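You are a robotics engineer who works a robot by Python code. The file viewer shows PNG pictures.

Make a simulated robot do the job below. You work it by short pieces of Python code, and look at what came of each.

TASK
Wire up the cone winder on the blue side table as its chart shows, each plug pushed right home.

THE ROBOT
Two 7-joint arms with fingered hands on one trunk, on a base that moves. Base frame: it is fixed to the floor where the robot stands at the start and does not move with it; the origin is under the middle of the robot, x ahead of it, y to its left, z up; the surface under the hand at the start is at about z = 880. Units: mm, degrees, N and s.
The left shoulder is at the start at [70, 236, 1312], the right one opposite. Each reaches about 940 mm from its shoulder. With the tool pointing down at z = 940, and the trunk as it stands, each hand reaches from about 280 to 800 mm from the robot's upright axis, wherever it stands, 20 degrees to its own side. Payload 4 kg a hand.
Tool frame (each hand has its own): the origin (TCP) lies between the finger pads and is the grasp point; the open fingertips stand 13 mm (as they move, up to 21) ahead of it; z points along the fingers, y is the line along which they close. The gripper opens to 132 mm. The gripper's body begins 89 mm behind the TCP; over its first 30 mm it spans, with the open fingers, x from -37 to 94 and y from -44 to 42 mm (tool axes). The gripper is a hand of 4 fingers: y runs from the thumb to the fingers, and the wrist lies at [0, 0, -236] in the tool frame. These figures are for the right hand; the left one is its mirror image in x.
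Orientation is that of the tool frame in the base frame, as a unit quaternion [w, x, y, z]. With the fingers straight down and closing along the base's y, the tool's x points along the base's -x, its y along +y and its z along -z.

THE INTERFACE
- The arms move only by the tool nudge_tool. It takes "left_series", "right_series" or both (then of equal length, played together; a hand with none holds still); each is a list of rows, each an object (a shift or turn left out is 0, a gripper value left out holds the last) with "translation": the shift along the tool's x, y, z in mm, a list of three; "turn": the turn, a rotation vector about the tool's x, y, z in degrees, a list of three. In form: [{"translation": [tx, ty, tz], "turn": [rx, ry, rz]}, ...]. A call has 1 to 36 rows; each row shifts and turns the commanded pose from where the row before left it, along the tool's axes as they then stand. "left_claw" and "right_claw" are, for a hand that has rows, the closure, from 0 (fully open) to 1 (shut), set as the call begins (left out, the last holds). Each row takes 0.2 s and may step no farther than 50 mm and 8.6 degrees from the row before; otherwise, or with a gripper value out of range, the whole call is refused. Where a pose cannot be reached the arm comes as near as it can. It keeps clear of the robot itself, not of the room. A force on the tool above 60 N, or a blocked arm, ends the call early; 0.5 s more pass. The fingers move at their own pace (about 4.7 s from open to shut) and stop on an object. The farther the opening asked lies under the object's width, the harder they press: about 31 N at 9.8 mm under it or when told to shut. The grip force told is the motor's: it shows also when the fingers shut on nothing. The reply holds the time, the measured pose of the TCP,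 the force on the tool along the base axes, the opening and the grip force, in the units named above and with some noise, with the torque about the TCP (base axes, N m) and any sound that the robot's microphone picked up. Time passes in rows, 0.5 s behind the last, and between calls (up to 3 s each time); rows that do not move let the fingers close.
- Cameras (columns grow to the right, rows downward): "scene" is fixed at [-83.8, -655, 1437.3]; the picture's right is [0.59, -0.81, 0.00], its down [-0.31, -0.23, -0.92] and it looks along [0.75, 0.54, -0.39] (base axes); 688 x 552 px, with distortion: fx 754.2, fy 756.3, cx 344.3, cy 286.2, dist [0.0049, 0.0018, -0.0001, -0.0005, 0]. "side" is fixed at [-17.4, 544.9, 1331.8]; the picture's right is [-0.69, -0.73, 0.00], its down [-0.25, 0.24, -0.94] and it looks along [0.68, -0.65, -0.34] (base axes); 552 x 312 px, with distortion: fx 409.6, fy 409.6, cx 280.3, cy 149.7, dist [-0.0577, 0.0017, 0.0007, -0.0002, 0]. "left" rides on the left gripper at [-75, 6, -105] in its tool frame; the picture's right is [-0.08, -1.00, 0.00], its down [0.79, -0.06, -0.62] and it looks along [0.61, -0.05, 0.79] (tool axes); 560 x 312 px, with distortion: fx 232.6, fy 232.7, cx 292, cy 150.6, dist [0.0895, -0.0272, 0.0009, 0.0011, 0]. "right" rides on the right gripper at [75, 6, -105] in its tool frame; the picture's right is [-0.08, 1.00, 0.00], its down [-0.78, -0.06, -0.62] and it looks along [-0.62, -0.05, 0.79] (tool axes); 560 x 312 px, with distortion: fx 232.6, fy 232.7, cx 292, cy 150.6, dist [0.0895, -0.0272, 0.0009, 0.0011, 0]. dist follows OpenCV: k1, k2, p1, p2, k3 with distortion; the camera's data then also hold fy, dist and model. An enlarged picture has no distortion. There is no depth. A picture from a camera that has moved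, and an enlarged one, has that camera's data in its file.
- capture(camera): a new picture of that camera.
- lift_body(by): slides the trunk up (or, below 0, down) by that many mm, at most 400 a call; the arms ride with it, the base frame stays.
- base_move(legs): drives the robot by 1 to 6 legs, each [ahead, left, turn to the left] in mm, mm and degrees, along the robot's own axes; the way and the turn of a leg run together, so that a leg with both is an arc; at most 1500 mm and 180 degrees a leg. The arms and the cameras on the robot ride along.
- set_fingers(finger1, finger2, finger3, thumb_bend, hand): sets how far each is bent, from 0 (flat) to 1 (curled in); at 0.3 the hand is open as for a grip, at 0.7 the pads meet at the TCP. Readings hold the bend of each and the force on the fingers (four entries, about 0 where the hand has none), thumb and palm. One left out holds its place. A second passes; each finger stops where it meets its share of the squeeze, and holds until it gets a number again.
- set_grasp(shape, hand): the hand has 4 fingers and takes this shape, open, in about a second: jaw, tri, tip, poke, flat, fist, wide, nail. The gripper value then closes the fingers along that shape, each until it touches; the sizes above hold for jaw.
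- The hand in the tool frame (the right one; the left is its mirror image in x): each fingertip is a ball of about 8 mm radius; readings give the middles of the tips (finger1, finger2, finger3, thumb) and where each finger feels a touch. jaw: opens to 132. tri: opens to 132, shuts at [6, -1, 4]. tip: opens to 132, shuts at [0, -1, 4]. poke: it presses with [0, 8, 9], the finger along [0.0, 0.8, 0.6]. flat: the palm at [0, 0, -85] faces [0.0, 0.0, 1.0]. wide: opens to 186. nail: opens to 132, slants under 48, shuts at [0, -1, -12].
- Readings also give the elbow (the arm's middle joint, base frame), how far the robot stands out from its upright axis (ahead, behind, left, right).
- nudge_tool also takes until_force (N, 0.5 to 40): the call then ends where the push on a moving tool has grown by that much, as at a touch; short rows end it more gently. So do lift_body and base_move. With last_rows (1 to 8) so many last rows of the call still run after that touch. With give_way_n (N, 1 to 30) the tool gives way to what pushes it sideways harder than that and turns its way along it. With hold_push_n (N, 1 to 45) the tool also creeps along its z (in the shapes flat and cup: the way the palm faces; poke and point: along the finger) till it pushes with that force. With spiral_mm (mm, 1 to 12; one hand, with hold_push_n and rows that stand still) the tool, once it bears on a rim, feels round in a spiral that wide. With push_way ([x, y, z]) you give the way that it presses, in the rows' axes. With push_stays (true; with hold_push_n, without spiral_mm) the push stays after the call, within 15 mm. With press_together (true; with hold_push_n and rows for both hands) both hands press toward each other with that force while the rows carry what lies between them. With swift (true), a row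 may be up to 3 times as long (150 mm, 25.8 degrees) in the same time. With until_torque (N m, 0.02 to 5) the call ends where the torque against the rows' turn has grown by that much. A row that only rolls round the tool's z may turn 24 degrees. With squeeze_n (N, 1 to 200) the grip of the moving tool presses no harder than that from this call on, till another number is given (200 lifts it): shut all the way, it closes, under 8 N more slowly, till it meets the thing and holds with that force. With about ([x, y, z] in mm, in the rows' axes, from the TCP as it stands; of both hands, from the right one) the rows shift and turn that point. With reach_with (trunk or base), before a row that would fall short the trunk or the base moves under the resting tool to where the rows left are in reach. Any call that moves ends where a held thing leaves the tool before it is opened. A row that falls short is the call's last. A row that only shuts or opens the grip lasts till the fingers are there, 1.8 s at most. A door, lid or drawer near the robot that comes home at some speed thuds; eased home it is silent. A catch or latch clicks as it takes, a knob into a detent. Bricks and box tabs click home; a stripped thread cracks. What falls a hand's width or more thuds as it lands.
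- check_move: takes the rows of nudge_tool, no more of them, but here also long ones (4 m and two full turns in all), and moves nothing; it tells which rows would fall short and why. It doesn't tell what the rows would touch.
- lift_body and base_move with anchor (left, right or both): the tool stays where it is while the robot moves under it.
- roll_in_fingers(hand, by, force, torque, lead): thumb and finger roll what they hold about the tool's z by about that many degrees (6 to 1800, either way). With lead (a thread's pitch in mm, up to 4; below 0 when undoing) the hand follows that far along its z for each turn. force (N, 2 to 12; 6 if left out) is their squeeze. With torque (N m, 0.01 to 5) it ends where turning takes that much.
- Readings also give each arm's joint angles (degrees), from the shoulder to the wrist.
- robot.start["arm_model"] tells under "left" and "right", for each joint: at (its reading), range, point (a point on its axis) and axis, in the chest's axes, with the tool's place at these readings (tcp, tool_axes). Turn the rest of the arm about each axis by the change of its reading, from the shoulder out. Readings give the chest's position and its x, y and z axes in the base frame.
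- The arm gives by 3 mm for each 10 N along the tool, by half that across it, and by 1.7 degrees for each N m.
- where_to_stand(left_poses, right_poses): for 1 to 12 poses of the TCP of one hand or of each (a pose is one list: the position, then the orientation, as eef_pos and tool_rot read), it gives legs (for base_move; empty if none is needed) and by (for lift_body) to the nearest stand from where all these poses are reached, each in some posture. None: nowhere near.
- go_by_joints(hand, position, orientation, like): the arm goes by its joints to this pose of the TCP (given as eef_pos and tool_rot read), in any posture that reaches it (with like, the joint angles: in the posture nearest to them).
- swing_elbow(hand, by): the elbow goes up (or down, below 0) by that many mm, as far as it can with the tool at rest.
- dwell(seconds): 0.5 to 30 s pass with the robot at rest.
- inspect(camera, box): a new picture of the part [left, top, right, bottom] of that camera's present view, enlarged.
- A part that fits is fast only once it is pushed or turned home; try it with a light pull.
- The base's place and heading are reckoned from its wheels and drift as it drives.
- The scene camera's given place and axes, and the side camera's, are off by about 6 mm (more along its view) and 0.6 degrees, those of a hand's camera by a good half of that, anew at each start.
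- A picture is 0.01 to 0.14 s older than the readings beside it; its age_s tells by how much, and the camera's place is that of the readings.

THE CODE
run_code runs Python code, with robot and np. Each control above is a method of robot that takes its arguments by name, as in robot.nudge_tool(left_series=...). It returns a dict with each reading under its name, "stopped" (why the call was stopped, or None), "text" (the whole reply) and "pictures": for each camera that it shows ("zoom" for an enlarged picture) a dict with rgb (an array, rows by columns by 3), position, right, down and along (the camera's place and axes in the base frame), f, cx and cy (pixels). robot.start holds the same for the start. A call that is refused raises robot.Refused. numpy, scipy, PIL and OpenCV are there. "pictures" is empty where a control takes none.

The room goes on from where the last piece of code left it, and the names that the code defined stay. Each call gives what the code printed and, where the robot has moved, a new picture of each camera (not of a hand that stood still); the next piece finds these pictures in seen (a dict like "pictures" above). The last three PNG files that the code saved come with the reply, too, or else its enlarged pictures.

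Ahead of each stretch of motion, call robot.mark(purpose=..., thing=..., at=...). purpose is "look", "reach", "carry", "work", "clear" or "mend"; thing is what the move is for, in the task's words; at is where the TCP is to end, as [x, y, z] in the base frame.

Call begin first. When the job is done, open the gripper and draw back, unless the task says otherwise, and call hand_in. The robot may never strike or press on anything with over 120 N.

Request:
begin()

```text
The code runs in /workdir/runs/start0.
t: 0.0
left_eef_pos: [402.0, 86.3, 1184.6]
left_tool_rot: [-0.001, 0.0, 1.0, 0.001]
left_ft_force: [-0.1, 0.2, 0.9]
left_moment: [-0.04, -0.01, -0.01]
left_width: 132.2
left_finger_force: 0.0
left_shape: jaw
left_bend: [0.3, 0.3, 0.3, 0.3]
left_finger forces: [0.0, 0.0, 0.0, 0.0, 0.0, 0.0]
left_fingertips: [[-23.0, 74.3, 5.7], [-0.6, 73.8, 4.7], [23.2, 74.1, 5.1], [0.4, -76.1, 4.4]]
left_joint angles: [125.6, 28.2, -94.5, 121.9, -83.6, 33.0, -85.6]
left_elbow: [333.8, 370.2, 1498.5]
right_eef_pos: [513.1, -395.8, 1213.2]
right_tool_rot: [0.0, 0.0, 1.0, 0.0]
right_ft_force: [0.6, 0.3, -0.5]
right_moment: [0.0, -0.01, -0.01]
right_width: 132.0
right_finger_force: 0.1
right_shape: jaw
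right_bend: [0.3, 0.3, 0.3, 0.3]
right_finger forces: [0.0, 0.1, 0.0, 0.1, 0.0, 0.0]
right_fingertips: [[23.0, 74.5, 4.3], [0.5, 72.9, 5.2], [-23.3, 74.2, 5.0], [0.3, -74.7, 3.6]]
right_joint angles: [-23.8, 143.1, 21.4, 97.1, -67.8, 44.7, 38.2]
right_elbow: [210.9, -435.0, 1562.5]
trunk travel left (down, up): [-791.0, 149.0]
robot x, y, heading: [-2.0, 0.8, 0.1]
stands out: [569.0, 288.0, 435.0, 518.0]
chest position: [4.1, -1.0, 1312.1]
chest axes: [[1.0, 0.0, -0.0032], [0.0, 1.0, 0.0008], [0.0032, -0.0008, 1.0]]
at 0 s; pictures: scene, right, left, side
```

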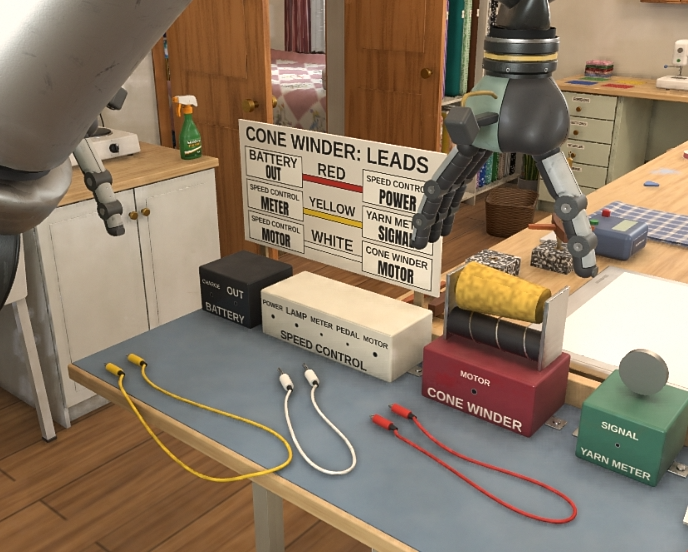

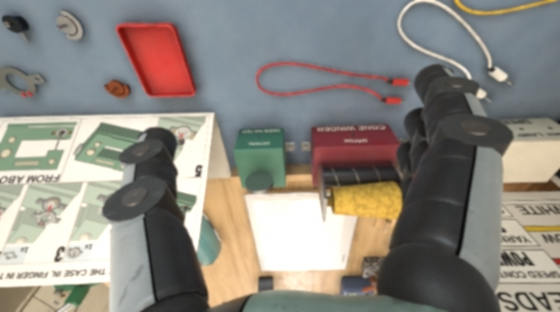

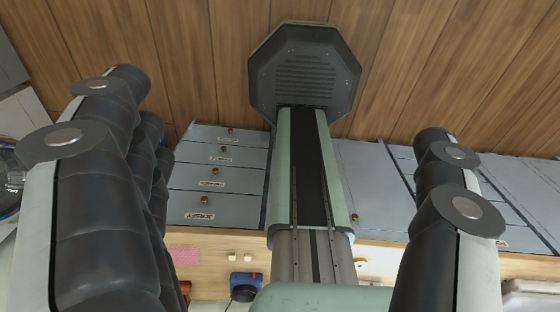

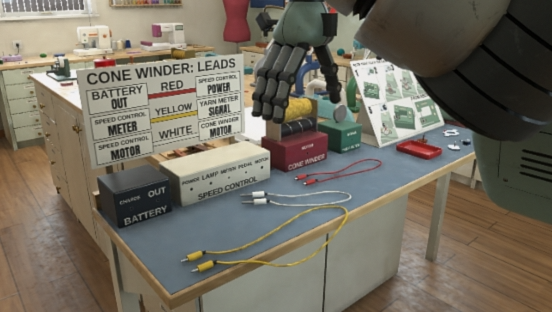

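```python
print(robot.start.keys())
for k,v in robot.start['pictures'].items():
    print(k,{a:(b if a!='rgb' else b.shape) for a,b in v.items()})
print(robot.start['arm_model'])
r=robot.inspect(camera='scene',box=[230,110,460,300])
r=robot.inspect(camera='side',box=[70,45,255,175])
r=robot.inspect(camera='scene',box=[190,240,420,420])
print({a:(b if a!='rgb' else b.shape) for a,b in r['pictures']['zoom'].items()})
```

```text
dict_keys(['stopped', 'text', 't', 'left_eef_pos', 'left_tool_rot', 'left_ft_force', 'left_moment', 'left_width', 'left_finger_force', 'left_shape', 'left_bend', 'left_finger forces', 'left_fingertips', 'left_joint angles', 'left_elbow', 'right_eef_pos', 'right_tool_rot', 'right_ft_force', 'right_moment', 'right_width', 'right_finger_force', 'right_shape', 'right_bend', 'right_finger forces', 'right_fingertips', 'right_joint angles', 'right_elbow', 'trunk travel left (down, up)', 'robot x, y, heading', 'stands out', 'chest position', 'chest axes', 'pictures', 'arm_model'])
scene {'position': array([ -83.8, -655. , 1437.3]), 'right': array([ 0.5877, -0.8091,  0.    ]), 'down': array([-0.3119, -0.2265, -0.9227]), 'along': array([ 0.7465,  0.5423, -0.3855]), 'f': 754.2, 'cx': 344.3, 'cy': 286.2, 'fy': 756.3, 'dist': array([ 0.0049,  0.0018, -0.0001, -0.0005,  0.    ]), 'model': 'radial', 'age_s': 0.113, 'rgb': (552, 688, 3)}
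right {'position': array([ 439.7, -388.8, 1318.8]), 'right': array([0.0768, 0.9971, 0.0023]), 'down': array([ 0.7855, -0.0619,  0.6157]), 'along': array([ 0.6141, -0.0455, -0.788 ]), 'f': 232.6, 'cx': 292.0, 'cy': 150.6, 'fy': 232.7, 'dist': array([ 0.0895, -0.0272,  0.0009,  0.0011,  0.    ]), 'model': 'radial', 'age_s': 0.038, 'rgb': (312, 560, 3)}
left {'position': array([ 478.4,   92.9, 1289. ]), 'right': array([ 7.81e-02, -9.97e-01, -6.00e-04]), 'down': array([-0.7845, -0.0618,  0.617 ]), 'along': array([-0.6152, -0.0477, -0.7869]), 'f': 232.6, 'cx': 292.0, 'cy': 150.6, 'fy': 232.7, 'dist': array([ 0.0895, -0.0272,  0.0009,  0.0011,  0.    ]), 'model': 'radial', 'age_s': 0.049, 'rgb': (312, 560, 3)}
side {'position': array([ -17.4,  544.9, 1331.8]), 'right': array([-0.6879, -0.7258,  0.    ]), 'down': array([-0.2483,  0.2354, -0.9396]), 'along': array([ 0.682 , -0.6464, -0.3422]), 'f': 409.6, 'cx': 280.3, 'cy': 149.7, 'fy': 409.6, 'dist': array([-0.0577,  0.0017,  0.0007, -0.0002,  0.    ]), 'model': 'radial', 'age_s': 0.064, 'rgb': (312, 552, 3)}
{'left': {'at': [125.6, 28.2, -94.55, 121.92, -83.63, 33.0, -85.63], 'range': [[-66.0, 170.0], [-23.0, 147.0], [-147.0, 147.0], [2.0, 144.0], [-84.0, 84.0], [-115.0, 115.0], [-172.0, 172.0]], 'point': [[65.8, 163.3, 0.4], [65.8, 236.5, 0.3], [140.3, 285.8, 54.0], [327.6, 373.2, 185.8], [349.8, 92.3, 177.1], [392.7, 89.0, 111.5], [393.0, 89.0, 56.5]], 'axis': [[0.0, -1.0, 0.0008], [-0.5847, 0.0006, 0.8113], [-0.715, -0.4729, -0.5149], [0.5524, 0.0693, -0.8307], [-0.8334, 0.0631, -0.549], [0.0756, 0.9971, -0.0002], [-0.0052, 0.0006, 1.0]], 'slides': [False, False, False, False, False, False, False], 'tcp': [394.0, 88.9, -124.8], 'tool_axes': [[-1.0, -0.0006, -0.0052], [-0.0006, 1.0, -0.0006], [0.0052, -0.0006, -1.0]]}, 'right':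 {'at': [-23.85, 143.1, 21.35, 97.14, -67.82, 44.68, 38.17], 'range': [[-66.0, 170.0], [-23.0, 147.0], [-147.0, 147.0], [2.0, 144.0], [-84.0, 84.0], [-115.0, 115.0], [-172.0, 172.0]], 'point': [[65.8, -161.2, 0.6], [65.8, -234.5, 0.7], [99.3, -297.0, 77.1], [206.9, -433.7, 249.8], [470.9, -349.4, 198.1], [505.3, -392.8, 142.5], [505.6, -392.8, 87.5]], 'axis': [[0.0, -1.0, 0.0008], [-0.9159, 0.0003, 0.4014], [0.321, -0.5998, 0.7329], [-0.109, 0.7453, 0.6577], [0.4355, -0.559, 0.7056], [0.7863, 0.6179, 0.0041], [0.0055, -0.0002, -1.0]], 'slides': [False, False, False, False, False, False, False], 'tcp': [506.6, -392.9, -93.9], 'tool_axes': [[-1.0, 0.0002, -0.0055], [0.0002, 1.0, -0.0002], [0.0055, -0.0002, -1.0]]}}
{'position': array([ -83.8, -655. , 1437.3]), 'right': array([ 0.5877, -0.8091,  0.    ]), 'down': array([-0.3119, -0.2265, -0.9227]), 'along': array([ 0.7465,  0.5423, -0.3855]), 'f': 2257.2, 'cx': 461.4, 'cy': 143.1, 'age_s': 0.113, 'rgb': (548, 688, 3)}
at 0 s; pictures: 002_zoom.png, 003_zoom.png, 004_zoom.png
```

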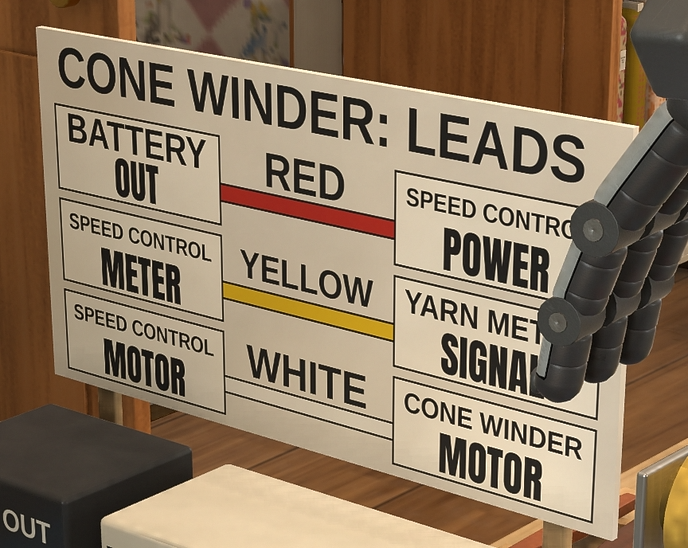

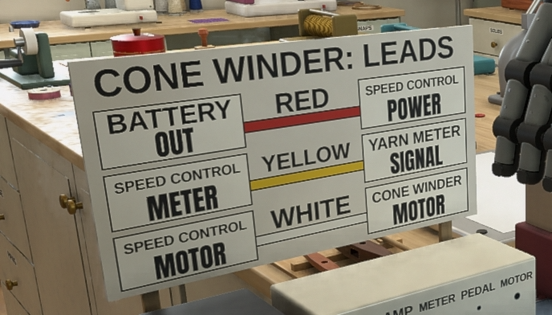

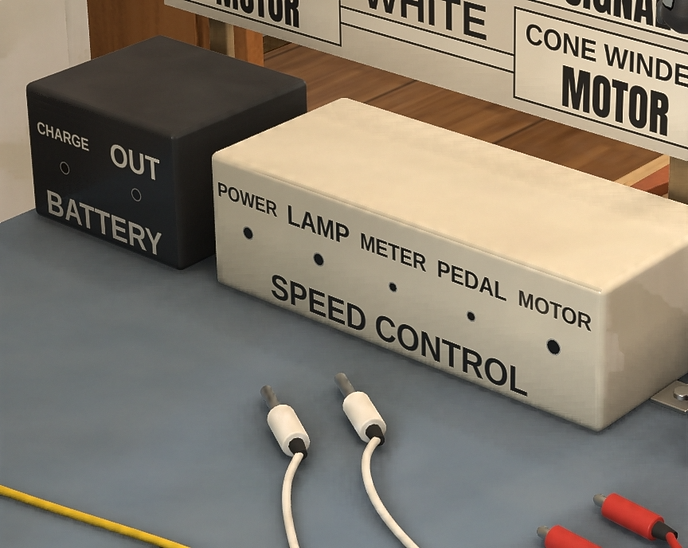

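```python
import cv2, json
from PIL import Image
from scipy.spatial.transform import Rotation as Rot
np.set_printoptions(precision=2,suppress=True)
Z={}
def zoom(name,cam,box):
    r=robot.inspect(camera=cam,box=box)
    Z[name]=r['pictures']['zoom']
    return Z[name]
zoom('sc_y','scene',[85,330,185,410])
zoom('sc_w','scene',[255,345,355,425])
zoom('sc_r','scene',[350,385,450,465])
```

```text
at 0 s; pictures: 005_zoom.png, 006_zoom.png, 007_zoom.png
```

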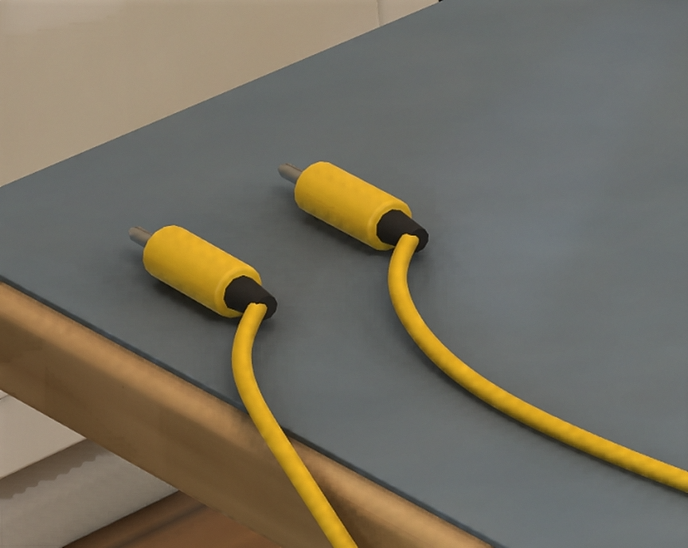

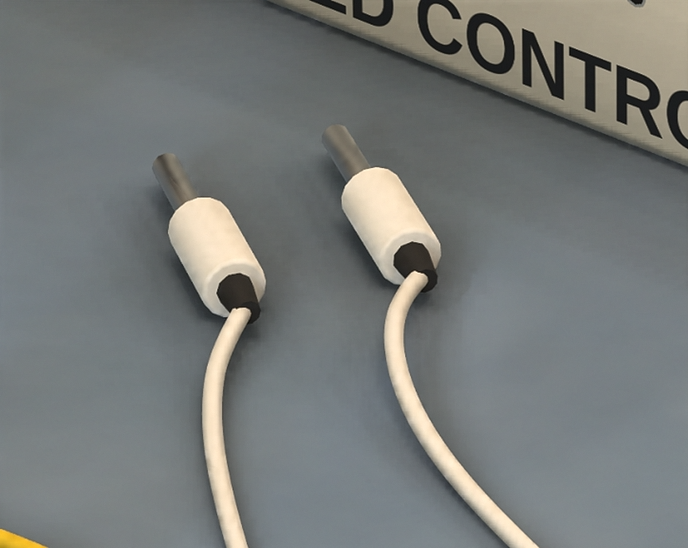

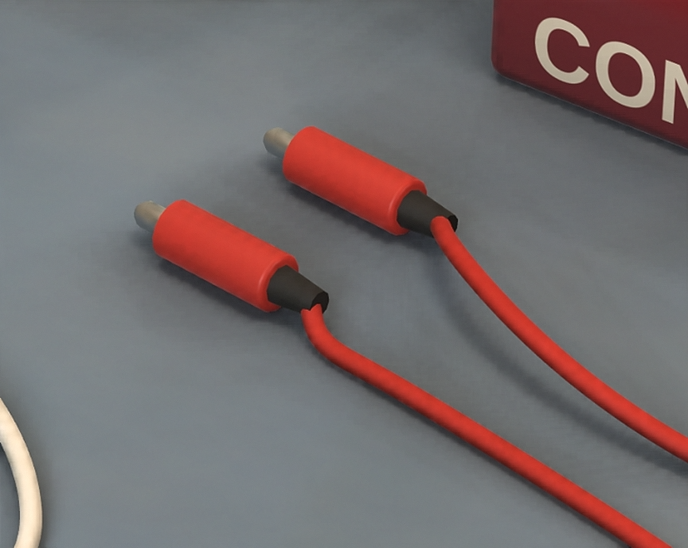

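```python
zoom('sd_y','side',[165,237,245,282])
zoom('sd_w','side',[220,175,300,220])
zoom('sd_r','side',[275,155,355,200])
```

```text
at 0 s; pictures: 008_zoom.png, 009_zoom.png, 010_zoom.png
```

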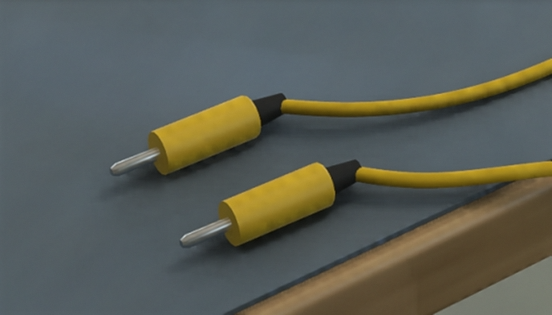

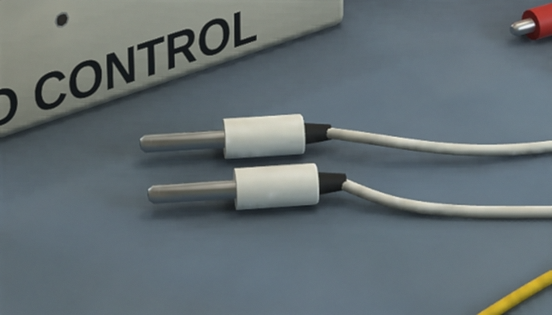

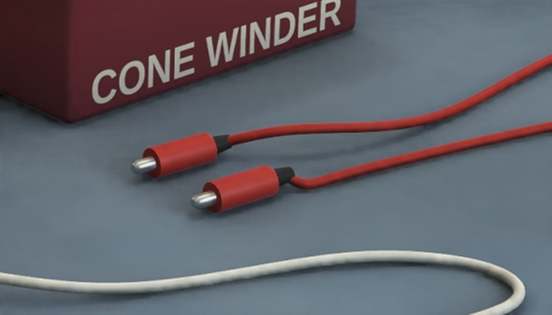

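```python
zoom('sc_b','scene',[190,255,305,347])
zoom('sc_s','scene',[280,295,405,395])
zoom('sc_c','scene',[420,345,660,505])
```

```text
at 0 s; pictures: 011_zoom.png, 012_zoom.png, 013_zoom.png
```

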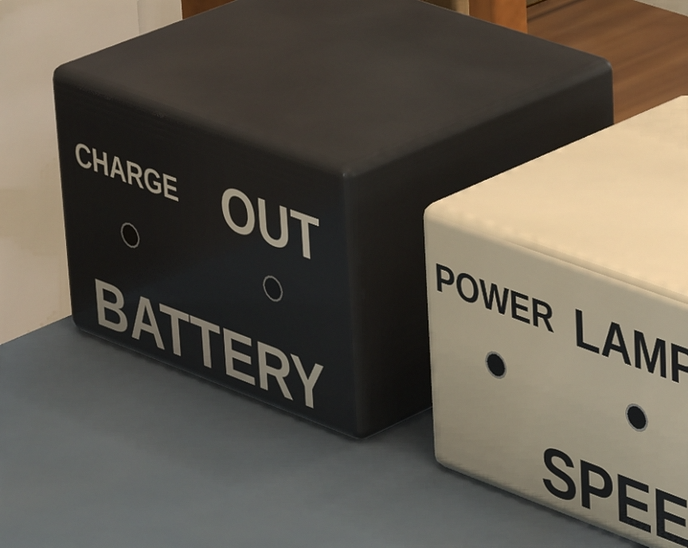

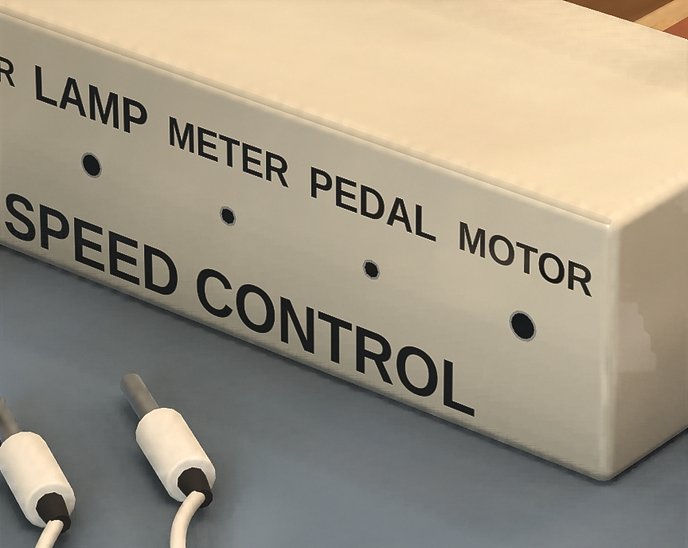

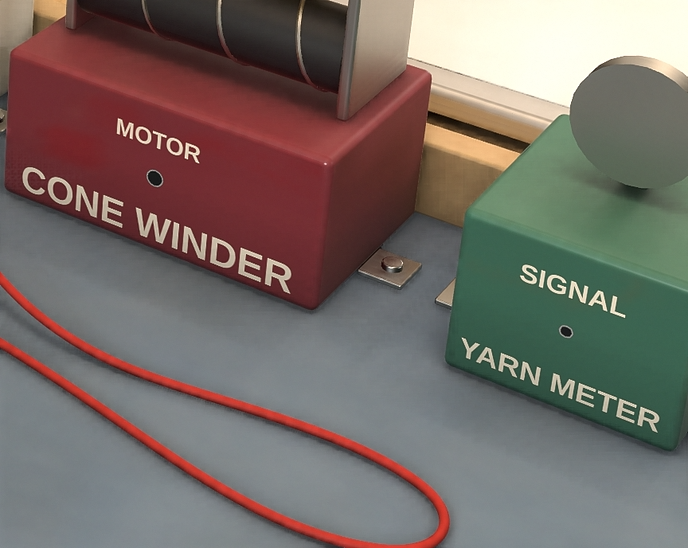

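```python
zoom('sd_b','side',[105,172,205,232])
zoom('sd_s','side',[175,148,285,210])
zoom('sd_c','side',[270,115,375,175])
```

```text
at 0 s; pictures: 014_zoom.png, 015_zoom.png, 016_zoom.png
```

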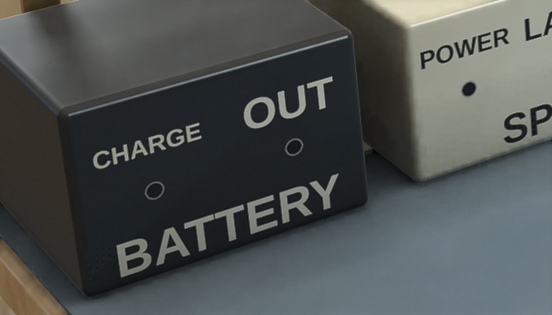

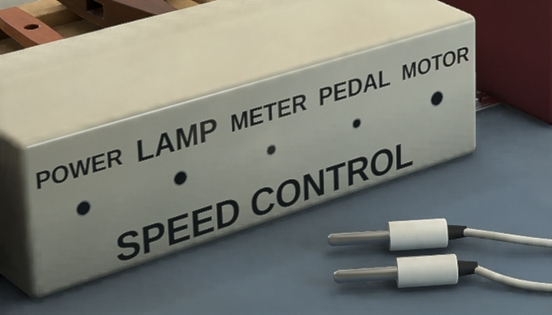

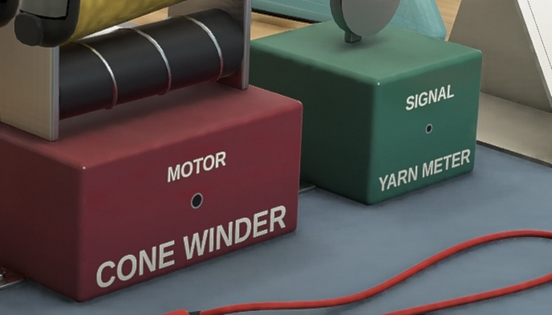

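```python
def camR(c):
    R=np.array([c['right'],c['down'],c['along']],float).T
    U,S,Vt=np.linalg.svd(R); return U@Vt
def norm_xy(c,u,v):
    if 'dist' in c:
        K=np.array([[c['f'],0,c['cx']],[0,c.get('fy',c['f']),c['cy']],[0,0,1.]])
        p=cv2.undistortPoints(np.array([[[u,v]]],float),K,np.array(c['dist'],float))[0,0]
        return p
    return np.array([(u-c['cx'])/c['f'],(v-c['cy'])/c.get('fy',c['f'])])
def ray(c,u,v):
    x,y=norm_xy(c,u,v)
    d=camR(c)@np.array([x,y,1.]); return np.array(c['position'],float),d/np.linalg.norm(d)
def tri(rays):
    A=np.zeros((3,3));b=np.zeros(3)
    for o,d in rays:
        M=np.eye(3)-np.outer(d,d);A+=M;b+=M@o
    p=np.linalg.solve(A,b)
    return p,[np.linalg.norm(np.cross(p-o,d)) for o,d in rays]
def onz(c,u,v,z):
    o,d=ray(c,u,v); return o+d*(z-o[2])/d[2]
def proj(c,P):
    q=camR(c).T@(np.array(P,float)-c['position'])
    x,y=q[0]/q[2],q[1]/q[2]
    if 'dist' in c:
        k1,k2,p1,p2,k3=c['dist'];r2=x*x+y*y;s=1+k1*r2+k2*r2*r2+k3*r2**3
        x,y=x*s+2*p1*x*y+p2*(r2+2*x*x),y*s+p1*(r2+2*y*y)+2*p2*x*y
    return np.array([c['cx']+c['f']*x,c['cy']+c.get('fy',c['f'])*y])
obs={
'charge':[('sc_b',130.5,235),('sd_b',154.5,190.5)],
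'out':[('sc_b',273,288),('sd_b',293.7,147)],
'power':[('sc_b',496,364),('sd_b',469,89),('sd_s',83.5,208)],
'lamp':[('sc_s',91.5,164.5),('sd_s',180.5,178)],
'meter':[('sc_s',227.5,215.5),('sd_s',271,150)],
'pedal':[('sc_s',371.5,269),('sd_s',356.5,123.5)],
'smotor':[('sc_s',523,325.5),('sd_s',437,98.5)],
'cmotor':[('sc_c',154.5,178),('sd_c',197,200.5)],
'signal':[('sc_c',566,331),('sd_c',429,128.5)],
'y1tip':[('sc_y',133,232),('sd_y',183,242)],
'y2tip':[('sc_y',282,169),('sd_y',113,171)],
'y1end':[('sc_y',268,307),('sd_y',356,170)],
'y2end':[('sc_y',420,238),('sd_y',282,103)],
'w1tip':[('sc_w',163,162),('sd_w',148,194)],
'w2tip':[('sc_w',333,133),('sd_w',140,144)],
'w1end':[('sc_w',248,311),('sd_w',345,182)],
'w2end':[('sc_w',425,280),('sd_w',331,132)],
'r1tip':[('sc_r',141,212),('sd_r',194,203)],
'r2tip':[('sc_r',270,138),('sd_r',134,167)],
'r1end':[('sc_r',320,303),('sd_r',292,173)],
'r2end':[('sc_r',449,226),('sd_r',229,141)],
}
P0={}
for k,o in obs.items():
    p,e=tri([ray(Z[n],u,v) for n,u,v in o]);P0[k]=p;print(k,p,np.round(e,2))
zoom('r0_a','right',[225,105,405,205])
zoom('r0_b','right',[360,50,520,140])
zoom('r0_c','right',[470,90,560,150])
```

```text
charge [760.77 244.59 916.34] [0.99 0.99]
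out [757.39 184.25 916.3 ] [0.97 0.97]
power [755.73  98.8  916.6 ] [1.16 0.58 0.58]
lamp [752.52  46.48 916.22] [0.9 0.9]
meter [749.66  -5.63 916.01] [0.91 0.91]
pedal [746.78 -58.01 915.89] [0.87 0.87]
smotor [ 743.79 -110.34  915.82] [0.86 0.86]
cmotor [ 734.46 -276.92  915.41] [0.85 0.85]
signal [ 723.92 -472.76  914.86] [0.74 0.74]
y1tip [528.09 244.55 881.39] [0.74 0.74]
y2tip [567.35 241.81 881.42] [0.81 0.81]
y1end [524.11 193.47 880.73] [0.52 0.52]
y2end [563.87 190.57 881.07] [0.44 0.44]
w1tip [672.52  16.99 882.65] [0.97 0.97]
w2tip [704.93  -4.99 882.55] [0.88 0.88]
w1end [634.16 -39.08 882.12] [0.59 0.59]
w2end [666.08 -61.23 882.27] [0.74 0.74]
r1tip [ 647.54 -168.    880.82] [0.76 0.76]
r2tip [ 685.32 -173.98  881.4 ] [0.98 0.98]
r1end [ 639.68 -214.67  881.62] [0.51 0.51]
r2end [ 678.15 -220.31  881.2 ] [0.58 0.58]
at 0 s; pictures: 017_zoom.png, 018_zoom.png, 019_zoom.png
```

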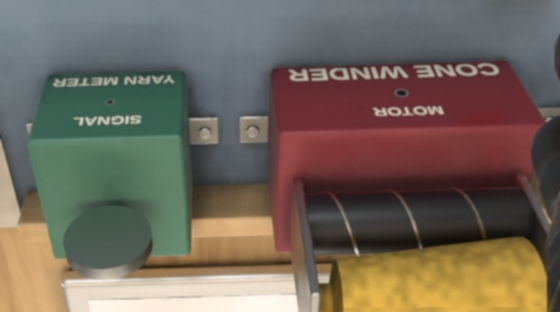

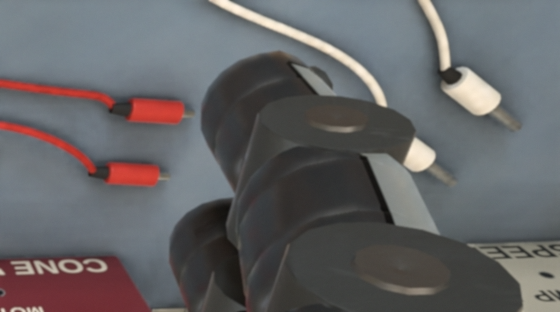

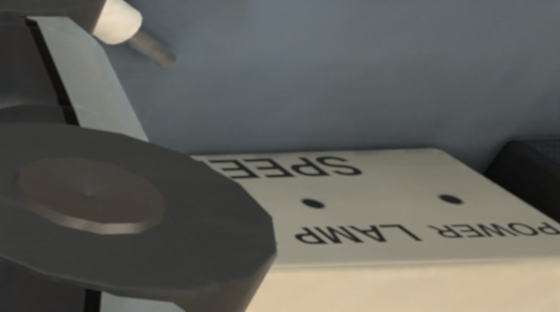

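```python
zoom('sc_hand','scene',[395,60,625,290])
zoom('sd_hand','side',[200,0,400,130])
zoom('sc_lhand','scene',[40,100,170,250])
```

```text
at 0 s; pictures: 020_zoom.png, 021_zoom.png, 022_zoom.png
```

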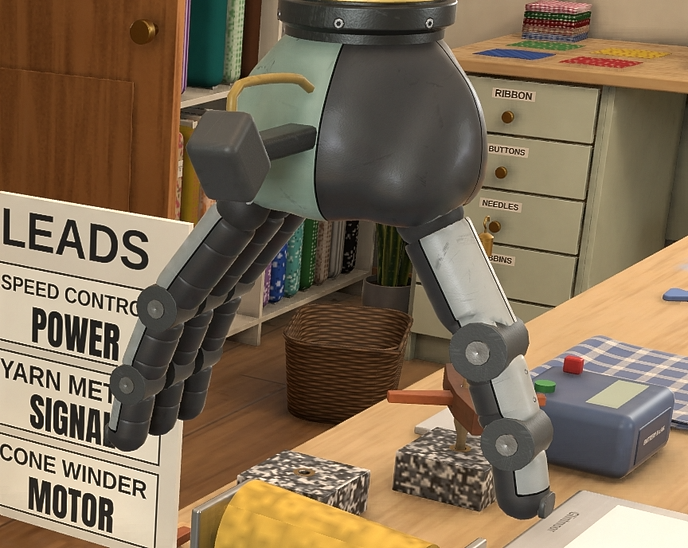

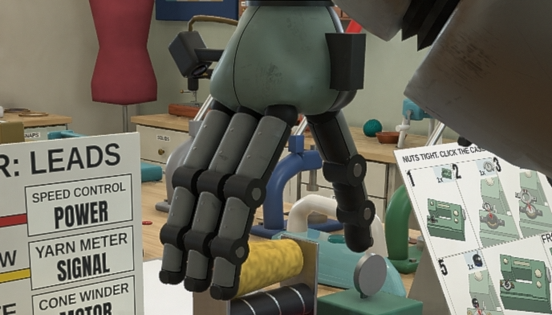

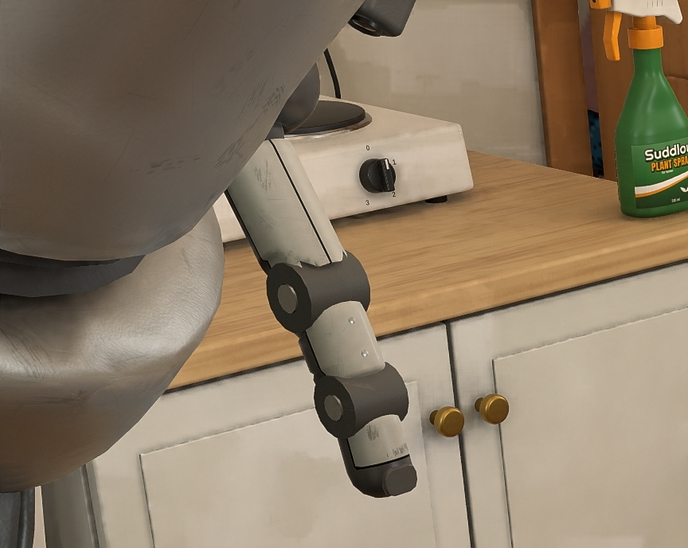

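```python
def projN(c,P):
    q=(np.array(P,float)-c['position'])@camR(c)
    x,y=q[...,0]/q[...,2],q[...,1]/q[...,2]
    if 'dist' in c:
        k1,k2,p1,p2,k3=c['dist'];r2=x*x+y*y;s=1+k1*r2+k2*r2*r2+k3*r2**3
        x,y=x*s+2*p1*x*y+p2*(r2+2*x*x),y*s+p1*(r2+2*y*y)+2*p2*x*y
    return np.stack([c['cx']+c['f']*x,c['cy']+c.get('fy',c['f'])*y],-1)
def topview(c,z,fn,xr=(400,900),yr=(-620,360),s=1.2):
    xs=np.arange(xr[1],xr[0],-1/s);ys=np.arange(yr[1],yr[0],-1/s)
    X,Y=np.meshgrid(xs,ys,indexing='ij')
    uv=projN(c,np.stack([X,Y,np.full_like(X,z)],-1)).astype(np.float32)
    im=cv2.remap(np.ascontiguousarray(c['rgb']),uv[...,0],uv[...,1],cv2.INTER_CUBIC)
    for x in range(xr[0],xr[1]+1,100):
        r=int((xr[1]-x)*s);cv2.line(im,(0,r),(im.shape[1],r),(0,255,255),1);cv2.putText(im,str(x),(2,r-2),0,0.4,(255,255,255))
    for y in range(-600,yr[1],100):
        cc=int((yr[1]-y)*s);cv2.line(im,(cc,0),(cc,im.shape[0]),(0,255,255),1);cv2.putText(im,str(y),(cc+2,12),0,0.4,(255,255,255))
    Image.fromarray(im).save(fn)
topview(robot.start['pictures']['scene'],877,'top_scene.png')
topview(robot.start['pictures']['side'],877,'top_side.png')
for nm,o in {'sc_top_r':[('sc_s',610,224),('sd_s',475,18)],'sc_bot_r':[('sc_s',606,482),('sd_s',476,153)],'bat_top_r':[('sc_b',346,175),('sd_b',351,33)],'bat_bot_r':[('sc_b',358,438),('sd_b',368,205)],
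 'cw_top_r':[('sc_c',326,164),('sd_c',301,102)],'cw_bot_r':[('sc_c',316,310),('sd_c',298,230)],'ym_top_l':[('sc_c',467,211),('sd_c',378,83)],'ym_bot_l':[('sc_c',446,364),('sd_c',370,206)]}.items():
    print(nm,tri([ray(Z[n],u,v) for n,u,v in o]))
for k,n,uv in [('signal','r0_a',(110,102)),('cmotor','r0_a',(401.5,92.5)),('lamp','r0_c',(314,204)),('power','r0_c',(451,199.5)),('r1tip','r0_b',(194,115)),('r2tip','r0_b',(170,177)),('w1tip','r0_b',(519,127))]:
    o,d=ray(Z[n],*uv); v=P0[k]-o
    print(k,proj(Z[n],P0[k]),uv,(d*(v@d)-v))
```

```text
sc_top_r (array([ 743.16, -137.42,  954.52]), [np.float64(0.9808633556648693), np.float64(0.980863355665326)])
sc_bot_r (array([ 743.98, -137.68,  876.3 ]), [np.float64(0.38304430898126574), np.float64(0.3830443089811655)])
bat_top_r (array([756.92, 152.68, 959.57]), [np.float64(1.4464912460146988), np.float64(1.4464912460148913)])
bat_bot_r (array([756.52, 153.39, 877.52]), [np.float64(0.5618022360732582), np.float64(0.5618022360736458)])
cw_top_r (array([ 731.28, -359.87,  954.03]), [np.float64(1.8815670085914862), np.float64(1.8815670085915726)])
cw_bot_r (array([ 732.34, -362.17,  876.23]), [np.float64(0.22913396220218352), np.float64(0.22913396220247498)])
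ym_top_l (array([ 727.5 , -424.45,  953.62]), [np.float64(0.5898356309911018), np.float64(0.5898356309909936)])
ym_bot_l (array([ 728.42, -424.48,  875.66]), [np.float64(0.7384850508323434), np.float64(0.7384850508324127)])
signal [118.45 112.55] (110, 102) [-6.74 -5.09 -3.48]
cmotor [407.56 107.19] (401.5, 92.5) [-7.92 -3.39 -6.44]
lamp [317.7  240.44] (314, 204) [-11.17  -0.51  -8.73]
power [454.98 239.06] (451, 199.5) [-12.08  -0.49  -9.5 ]
r1tip [199.92 134.59] (194, 115) [-9.39 -3.16 -5.75]
r2tip [174.97 196.11] (170, 177) [-9.47 -2.56 -6.27]
w1tip [522.05 153.39] (519, 127) [-12.57  -1.95  -8.01]
at 0 s; pictures: top_scene.png, top_side.png
```

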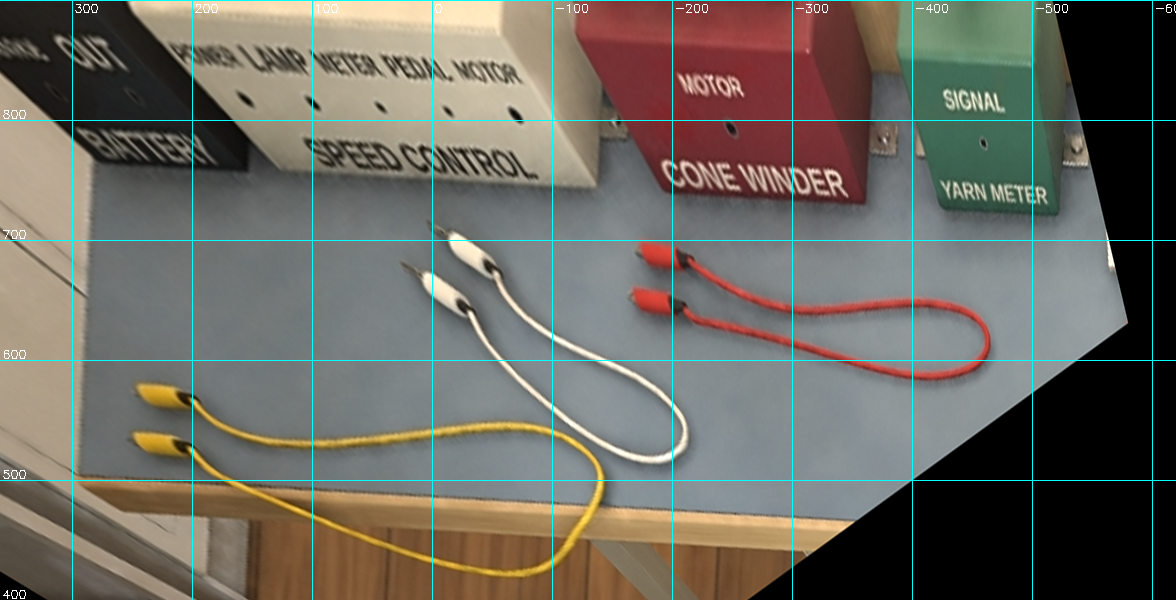

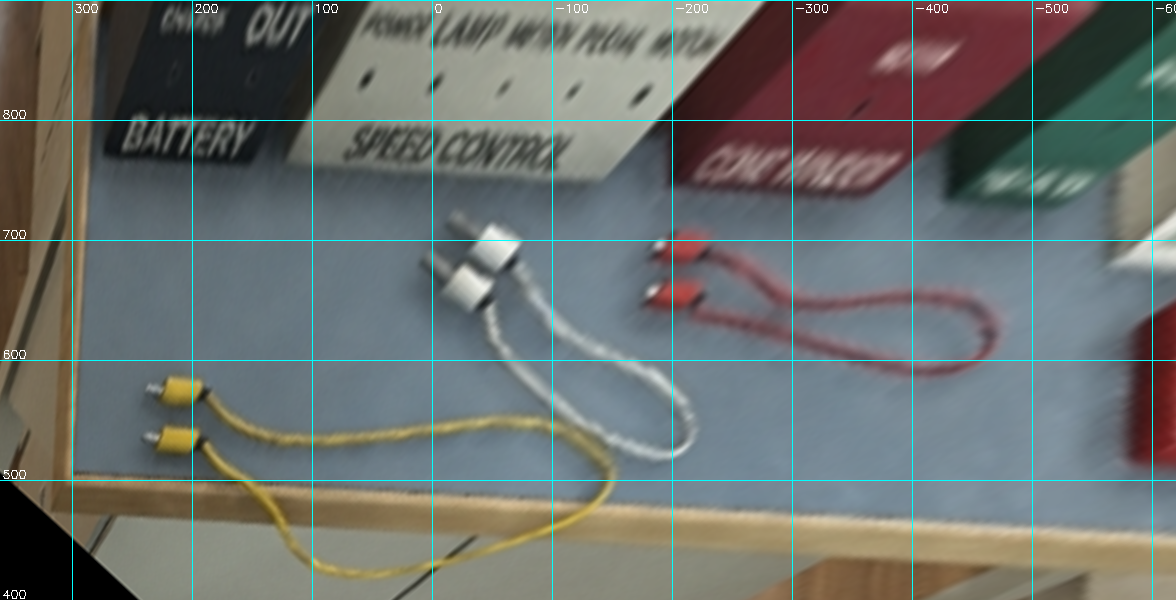

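```python
rs=[robot.capture(camera='right') for i in range(6)]
print(rs[0].keys()); print(rs[0]['text'])
for r in rs:
    c=r['pictures']['right']
    print(r.get('t'),r.get('right_eef_pos'),r.get('right_tool_rot'),c['position'],np.round(c['along'],4).tolist())
def q2R(q): return Rot.from_quat([q[1],q[2],q[3],q[0]]).as_matrix()
def R2q(R):
    x,y,z,w=Rot.from_matrix(R).as_quat(); return [float(w),float(x),float(y),float(z)]
def toolR(yaw,pitch,roll=0):
    ps,p=np.radians([yaw,pitch]);a=np.array([np.cos(ps),np.sin(ps),0]);up=np.array([0,0,1.])
    z=a*np.sin(p)-up*np.cos(p);y=np.cross(up,a);x=np.cross(y,z)
    return Rot.from_rotvec(a*np.radians(roll)).as_matrix()@np.array([x,y,z]).T
def rows_from(p0,R0,poses):
    rows=[];p=np.array(p0,float);R=R0
    for p1,R1 in poses:
        rows.append({'translation':[float(v) for v in R.T@(np.array(p1)-p)],'turn':[float(v) for v in Rot.from_matrix(R.T@R1).as_rotvec(degrees=True)]})
        p=np.array(p1,float);R=R1
    return rows
p0=np.array(robot.start['right_eef_pos']);R0=q2R(robot.start['right_tool_rot'])
pt=32
seq=[([660,-60,960],toolR(55,pt)),([678,-44,885],toolR(55,pt)),([660,-80,950],toolR(25,pt)),([728,-110,916],toolR(-3,pt)),
([646,-22,885],toolR(55,pt)),([718,-277,916],toolR(-3,pt)),([682,-197,885],toolR(81,pt)),([740,99,916],toolR(-3,pt)),([643,-191,885],toolR(81,pt)),([741,184,916],toolR(-3,pt)),
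([565,214,885],toolR(86,pt)),([734,-6,916],toolR(-3,pt,15)),([526,217,885],toolR(86,pt)),([708,-473,916],toolR(-3,pt))]
r=robot.check_move(right_series=rows_from(p0,R0,seq));print(r['text'])
```

```text
dict_keys(['stopped', 'text', 'taken', 'pictures'])
taken
None None None [ 439.7 -388.8 1318.8] [0.6141, -0.0455, -0.788]
None None None [ 439.7 -388.8 1318.8] [0.6141, -0.0455, -0.788]
None None None [ 439.7 -388.8 1318.8] [0.6141, -0.0455, -0.788]
None None None [ 439.7 -388.8 1318.8] [0.6141, -0.0455, -0.788]
None None None [ 439.7 -388.8 1318.8] [0.6141, -0.0455, -0.788]
None None None [ 439.7 -388.8 1318.8] [0.6141, -0.0455, -0.788]
right hand would fall short: row 1, 2, 3, 4, 5, 6, 7, 8, 9, 10, 11, 12, 13, 14 (row 1: joint 1, 2 at its end (1 is at the shoulder); short by 84.0 mm and 12.0 degrees; another posture of the arm reaches the last pose; with reach_with the robot looks for a place from which the rows are in reach)
right fingertips at the last pose, as now bent (base frame): [[695.0, -396.0, 901.0], [714.0, -397.0, 913.0], [734.0, -398.0, 925.0], [706.0, -546.0, 914.0]]
at 0 s; pictures: scene, side
```

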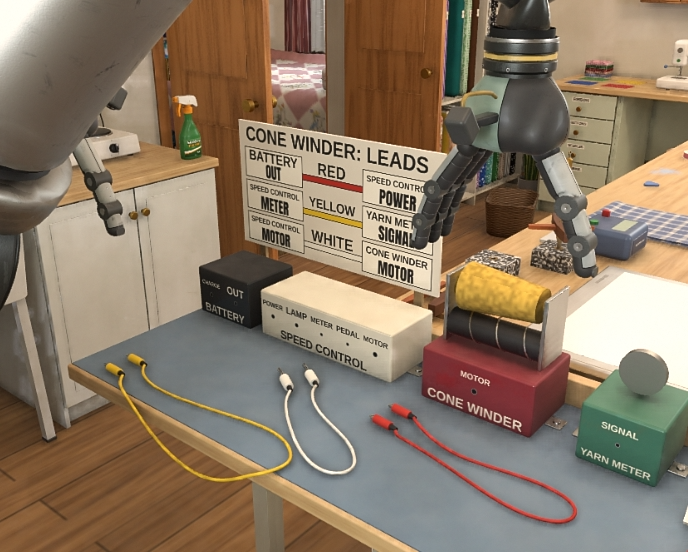

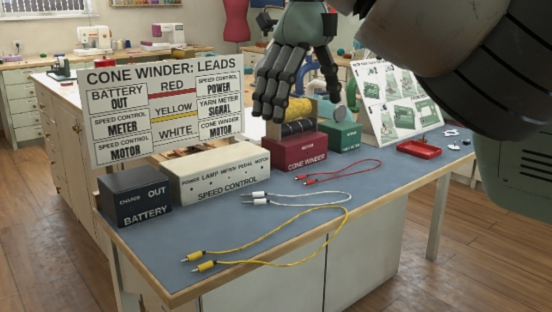

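```python
from scipy.optimize import least_squares
AM=robot.start['arm_model']
chest_p=np.array(robot.start['chest position']);chest_R=np.array(robot.start['chest axes']).T
def fk(hand,q,cp=None,cR=None):
    m=AM[hand];cp=chest_p if cp is None else cp;cR=chest_R if cR is None else cR
    R=np.eye(3);t=np.zeros(3);pts=[]
    for i in range(7):
        p=np.array(m['point'][i]);a=np.array(m['axis'][i]);a=a/np.linalg.norm(a)
        pts.append(cp+cR@(R@p+t))
        Ri=Rot.from_rotvec(a*np.radians(q[i]-m['at'][i])).as_matrix()
        t=R@(p-Ri@p)+t;R=R@Ri
    return cp+cR@(R@np.array(m['tcp'])+t),cR@R@np.array(m['tool_axes']).T,np.array(pts)
print(fk('right',AM['right']['at']))
def ik(hand,p,R,q0,cp=None,w=0.02,qref=None):
    lo,hi=np.array(AM[hand]['range']).T
    qref=np.array(q0) if qref is None else np.array(qref)
    def f(q):
        pp,RR,_=fk(hand,q,cp)
        return np.r_[pp-p,5*Rot.from_matrix(R.T@RR).as_rotvec(degrees=True),w*(q-qref)]
    s=least_squares(f,np.clip(q0,lo+1e-3,hi-1e-3),bounds=(lo,hi))
    return s.x,np.linalg.norm(s.fun[:6])
rng=np.random.default_rng(0);lo,hi=np.array(AM['right']['range']).T
for p,R in [seq[1],seq[3]]:
    print('pose',p)
    for i in range(14):
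        q,e=ik('right',np.array(p),R,rng.uniform(lo,hi),w=0.005)
        if e<1: print(q,round(e,2),fk('right',q)[2][3])
print(robot.where_to_stand(right_poses=[list(map(float,p))+R2q(R) for p,R in seq[1:2]+seq[3:]])['text'])
```

```text
(array([ 510.4 , -393.82, 1216.26]), array([[-1.,  0.,  0.],
       [ 0.,  1.,  0.],
       [-0.,  0., -1.]]), array([[  69.9 , -162.2 , 1312.36],
       [  69.9 , -235.5 , 1312.4 ],
       [ 103.65, -298.06, 1388.64],
       [ 211.8 , -434.9 , 1560.89],
       [ 475.63, -350.56, 1508.41],
       [ 509.86, -393.91, 1452.67],
       [ 509.98, -393.87, 1397.67]]))
pose [678, -44, 885]
[  29.15  -21.32   18.23   76.45  -24.07  -85.61 -131.05] 0.0 [ 255.33 -118.37 1041.23]
[ 53.55  21.48 -52.28  68.1  -63.02 -24.39 -35.76] 0.0 [ 348.6  -339.61 1130.43]
[ 34.58  -8.63  10.73  66.72 -67.05 -74.22 -82.65] 0.0 [ 290.75 -189.19 1046.47]
[ 60.25  24.73 -66.37  69.83 -57.45 -16.21 -28.22] 0.0 [ 360.49 -354.67 1160.81]
[ 48.21  17.39 -39.61  66.64 -67.26 -32.76 -42.69] 0.0 [ 337.63 -320.22 1105.58]
[ 70.95  26.86 -86.86  72.37 -47.82  -6.32 -17.13] 0.0 [ 376.72 -364.48 1208.24]
pose [728, -110, 916]
[ 31.2   -0.85 -22.29  79.09  13.42 -79.01 -78.34] 0.0 [ 274.59 -218.46 1030.54]
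[ 104.94    3.78 -147.     77.19  -32.06   -6.3    82.01] 0.0 [ 412.62 -241.41 1376.56]
[ 44.88  12.68 -34.6   72.9  -53.63 -69.59  -3.29] 0.0 [ 330.09 -294.33 1087.74]
[  85.22   19.2  -105.6    72.86  -53.77  -25.87   53.2 ] 0.0 [ 405.95 -321.22 1275.8 ]
[ 46.78  13.8  -37.54  72.25 -56.1  -67.53   1.28] 0.0 [ 336.07 -299.75 1096.39]
legs: [[150.0, 75.0, 0.0]]
by: 0.0
at 0 s; pictures: scene, side
```

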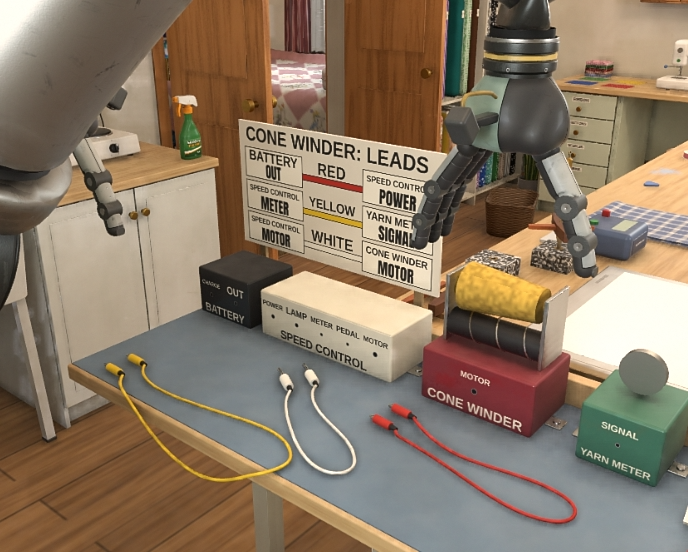

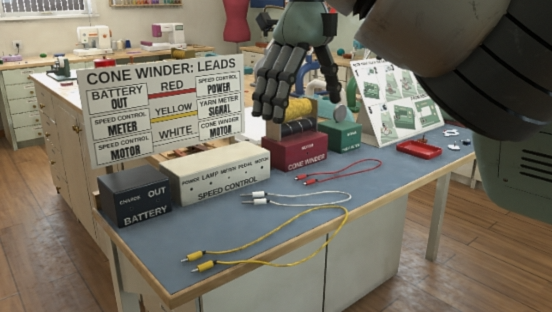

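```python
def segdist(a,b,c,d):
    s=np.linspace(0,1,25)[:,None]
    A=a+(b-a)*s;B=c+(d-c)*s
    return np.min(np.linalg.norm(A[:,None]-B[None],axis=-1))
def armclear(q,cp,ql=None):
    ql=AM['left']['at'] if ql is None else ql
    p,R,pts=fk('right',q,cp);pl,Rl,ptl=fk('left',ql,cp)
    A=[(pts[1],pts[3]),(pts[3],pts[4]),(pts[4],pts[5]),(pts[5],p)]
    B=[(ptl[3],ptl[4]),(ptl[4],ptl[5]),(ptl[5],pl),(pl-Rl[:,1]*45,pl+Rl[:,1]*45)]
    return min(segdist(*a,*b) for a in A for b in B)
names=['w2','SM','w1','CM','r2','POW','r1','OUT','y2','MET','y1','SIG']
for off in ([0,0,0],[60,150,0],[100,120,0],[150,75,0]):
    print('off',off)
    cp=chest_p+off;q=np.array([60,25,-66,70,-57,-16,-28.])
    for n,(p,R) in zip(names,seq[1:2]+seq[3:]):
        q,e=ik('right',np.array(p),R,q,cp,qref=[60,25,-66,70,-45,-25,0])
        print(n,np.round(q),round(e,1),round(armclear(q,cp)))
```

```text
off [0, 0, 0]
w2 [ 64.  26. -74.  71. -54. -12. -24.] 0.0 299
SM [ 62.  20. -63.  70. -62. -51.  26.] 0.0 261
w1 [ 62.  27. -74.  79. -54. -17. -19.] 0.0 263
CM [ 59.  41. -63.  79. -58. -38.  19.] 0.0 376
r2 [ 76.  30. -93.  47. -59.  27. -60.] 0.0 402
POW [ 65. -13. -60.  36. -43. -58.   9.] 0.0 126
r1 [ 69.  38. -80.  63. -63.  15. -59.] 0.0 424
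OUT [ 60. -23. -52.  30. -18. -62. -16.] 20.9 66
y2 [ 69.  -4. -84.  55. -56.  -4. -35.] 0.0 130
MET [ 58.  13. -60.  67. -51. -45.  24.] 0.0 241
y1 [ 66.  -1. -83.  67. -57. -11. -31.] 0.0 116
SIG [ 59.  56. -62.  69. -51. -20.   1.] 0.0 448
off [60, 150, 0]
w2 [ 58.  49. -70.  88. -54.  -7. -28.] 0.0 384
SM [ 57.  45. -63.  92. -62. -42.  28.] 0.0 337
w1 [ 56.  51. -70.  97. -53. -11. -23.] 0.0 352
CM [ 54.  62. -62.  87. -52. -26.  12.] 0.0 448
r2 [ 74.  47. -90.  52. -65.  30. -74.] 0.0 442
POW [ 59.  15. -63.  77. -71. -58.  39.] 0.0 193
r1 [ 66.  55. -78.  66. -67.  21. -71.] 0.0 448
OUT [ 57.   2. -59.  66. -65. -66.  31.] 0.0 169
y2 [ 62.  24. -79.  92. -59. -11. -31.] 0.0 175
MET [ 53.  39. -59.  91. -56. -38.  31.] 0.0 296
y1 [ 60.  26. -79. 100. -59. -15. -27.] 0.0 154
SIG [ 57.  67. -63.  60. -48.  -3. -11.] 0.0 448
off [100, 120, 0]
w2 [ 55.  51. -70.  98. -53. -12. -22.] 0.0 343
SM [ 56.  45. -64. 100. -67. -47.  38.] 0.0 295
w1 [ 53.  52. -71. 105. -52. -17. -18.] 0.0 314
CM [ 52.  66. -64.  99. -52. -30.  19.] 0.0 448
r2 [ 65.  55. -76.  70. -66.  19. -67.] 0.0 448
POW [ 60.  13. -67.  82. -79. -60.  52.] 0.0 148
r1 [ 60.  61. -73.  82. -64.  16. -63.] 0.0 448
OUT [ 44.  -2. -46.  75. -55. -83.  13.] 0.0 136
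y2 [ 60.  22. -80.  98. -59. -17. -25.] 0.0 137
MET [ 51.  38. -60.  99. -58. -43.  38.] 0.0 252
y1 [ 58.  24. -81. 105. -59. -21. -21.] 0.0 123
SIG [ 52.  75. -65.  77. -44.  -6.  -2.] 0.0 448
off [150, 75, 0]
w2 [ 53.  51. -72. 109. -52. -20. -15.] 0.0 289
SM [ 57.  42. -69. 109. -76. -52.  54.] 0.0 239
w1 [ 52.  51. -73. 115. -52. -25. -11.] 0.0 264
CM [ 51.  68. -66. 112. -54. -37.  29.] 0.0 397
r2 [ 58.  61. -72.  89. -62.  12. -57.] 0.0 445
POW [ 29.   2. -40.  94. -44. -92.  -4.] 0.0 98
r1 [ 55.  66. -72.  99. -58.  10. -53.] 0.0 430
OUT [ 38.  -6. -50.  81. -43. -91.   5.] 0.0 94
y2 [ 59.  17. -82. 102. -59. -23. -19.] 0.0 92
MET [ 50.  35. -62. 107. -64. -51.  49.] 0.0 195
y1 [ 57.  17. -84. 107. -59. -28. -14.] 0.0 86
SIG [ 50.  84. -70.  95. -39. -12.   8.] 0.0 448
at 0 s; pictures: none, as the robot has not moved
```

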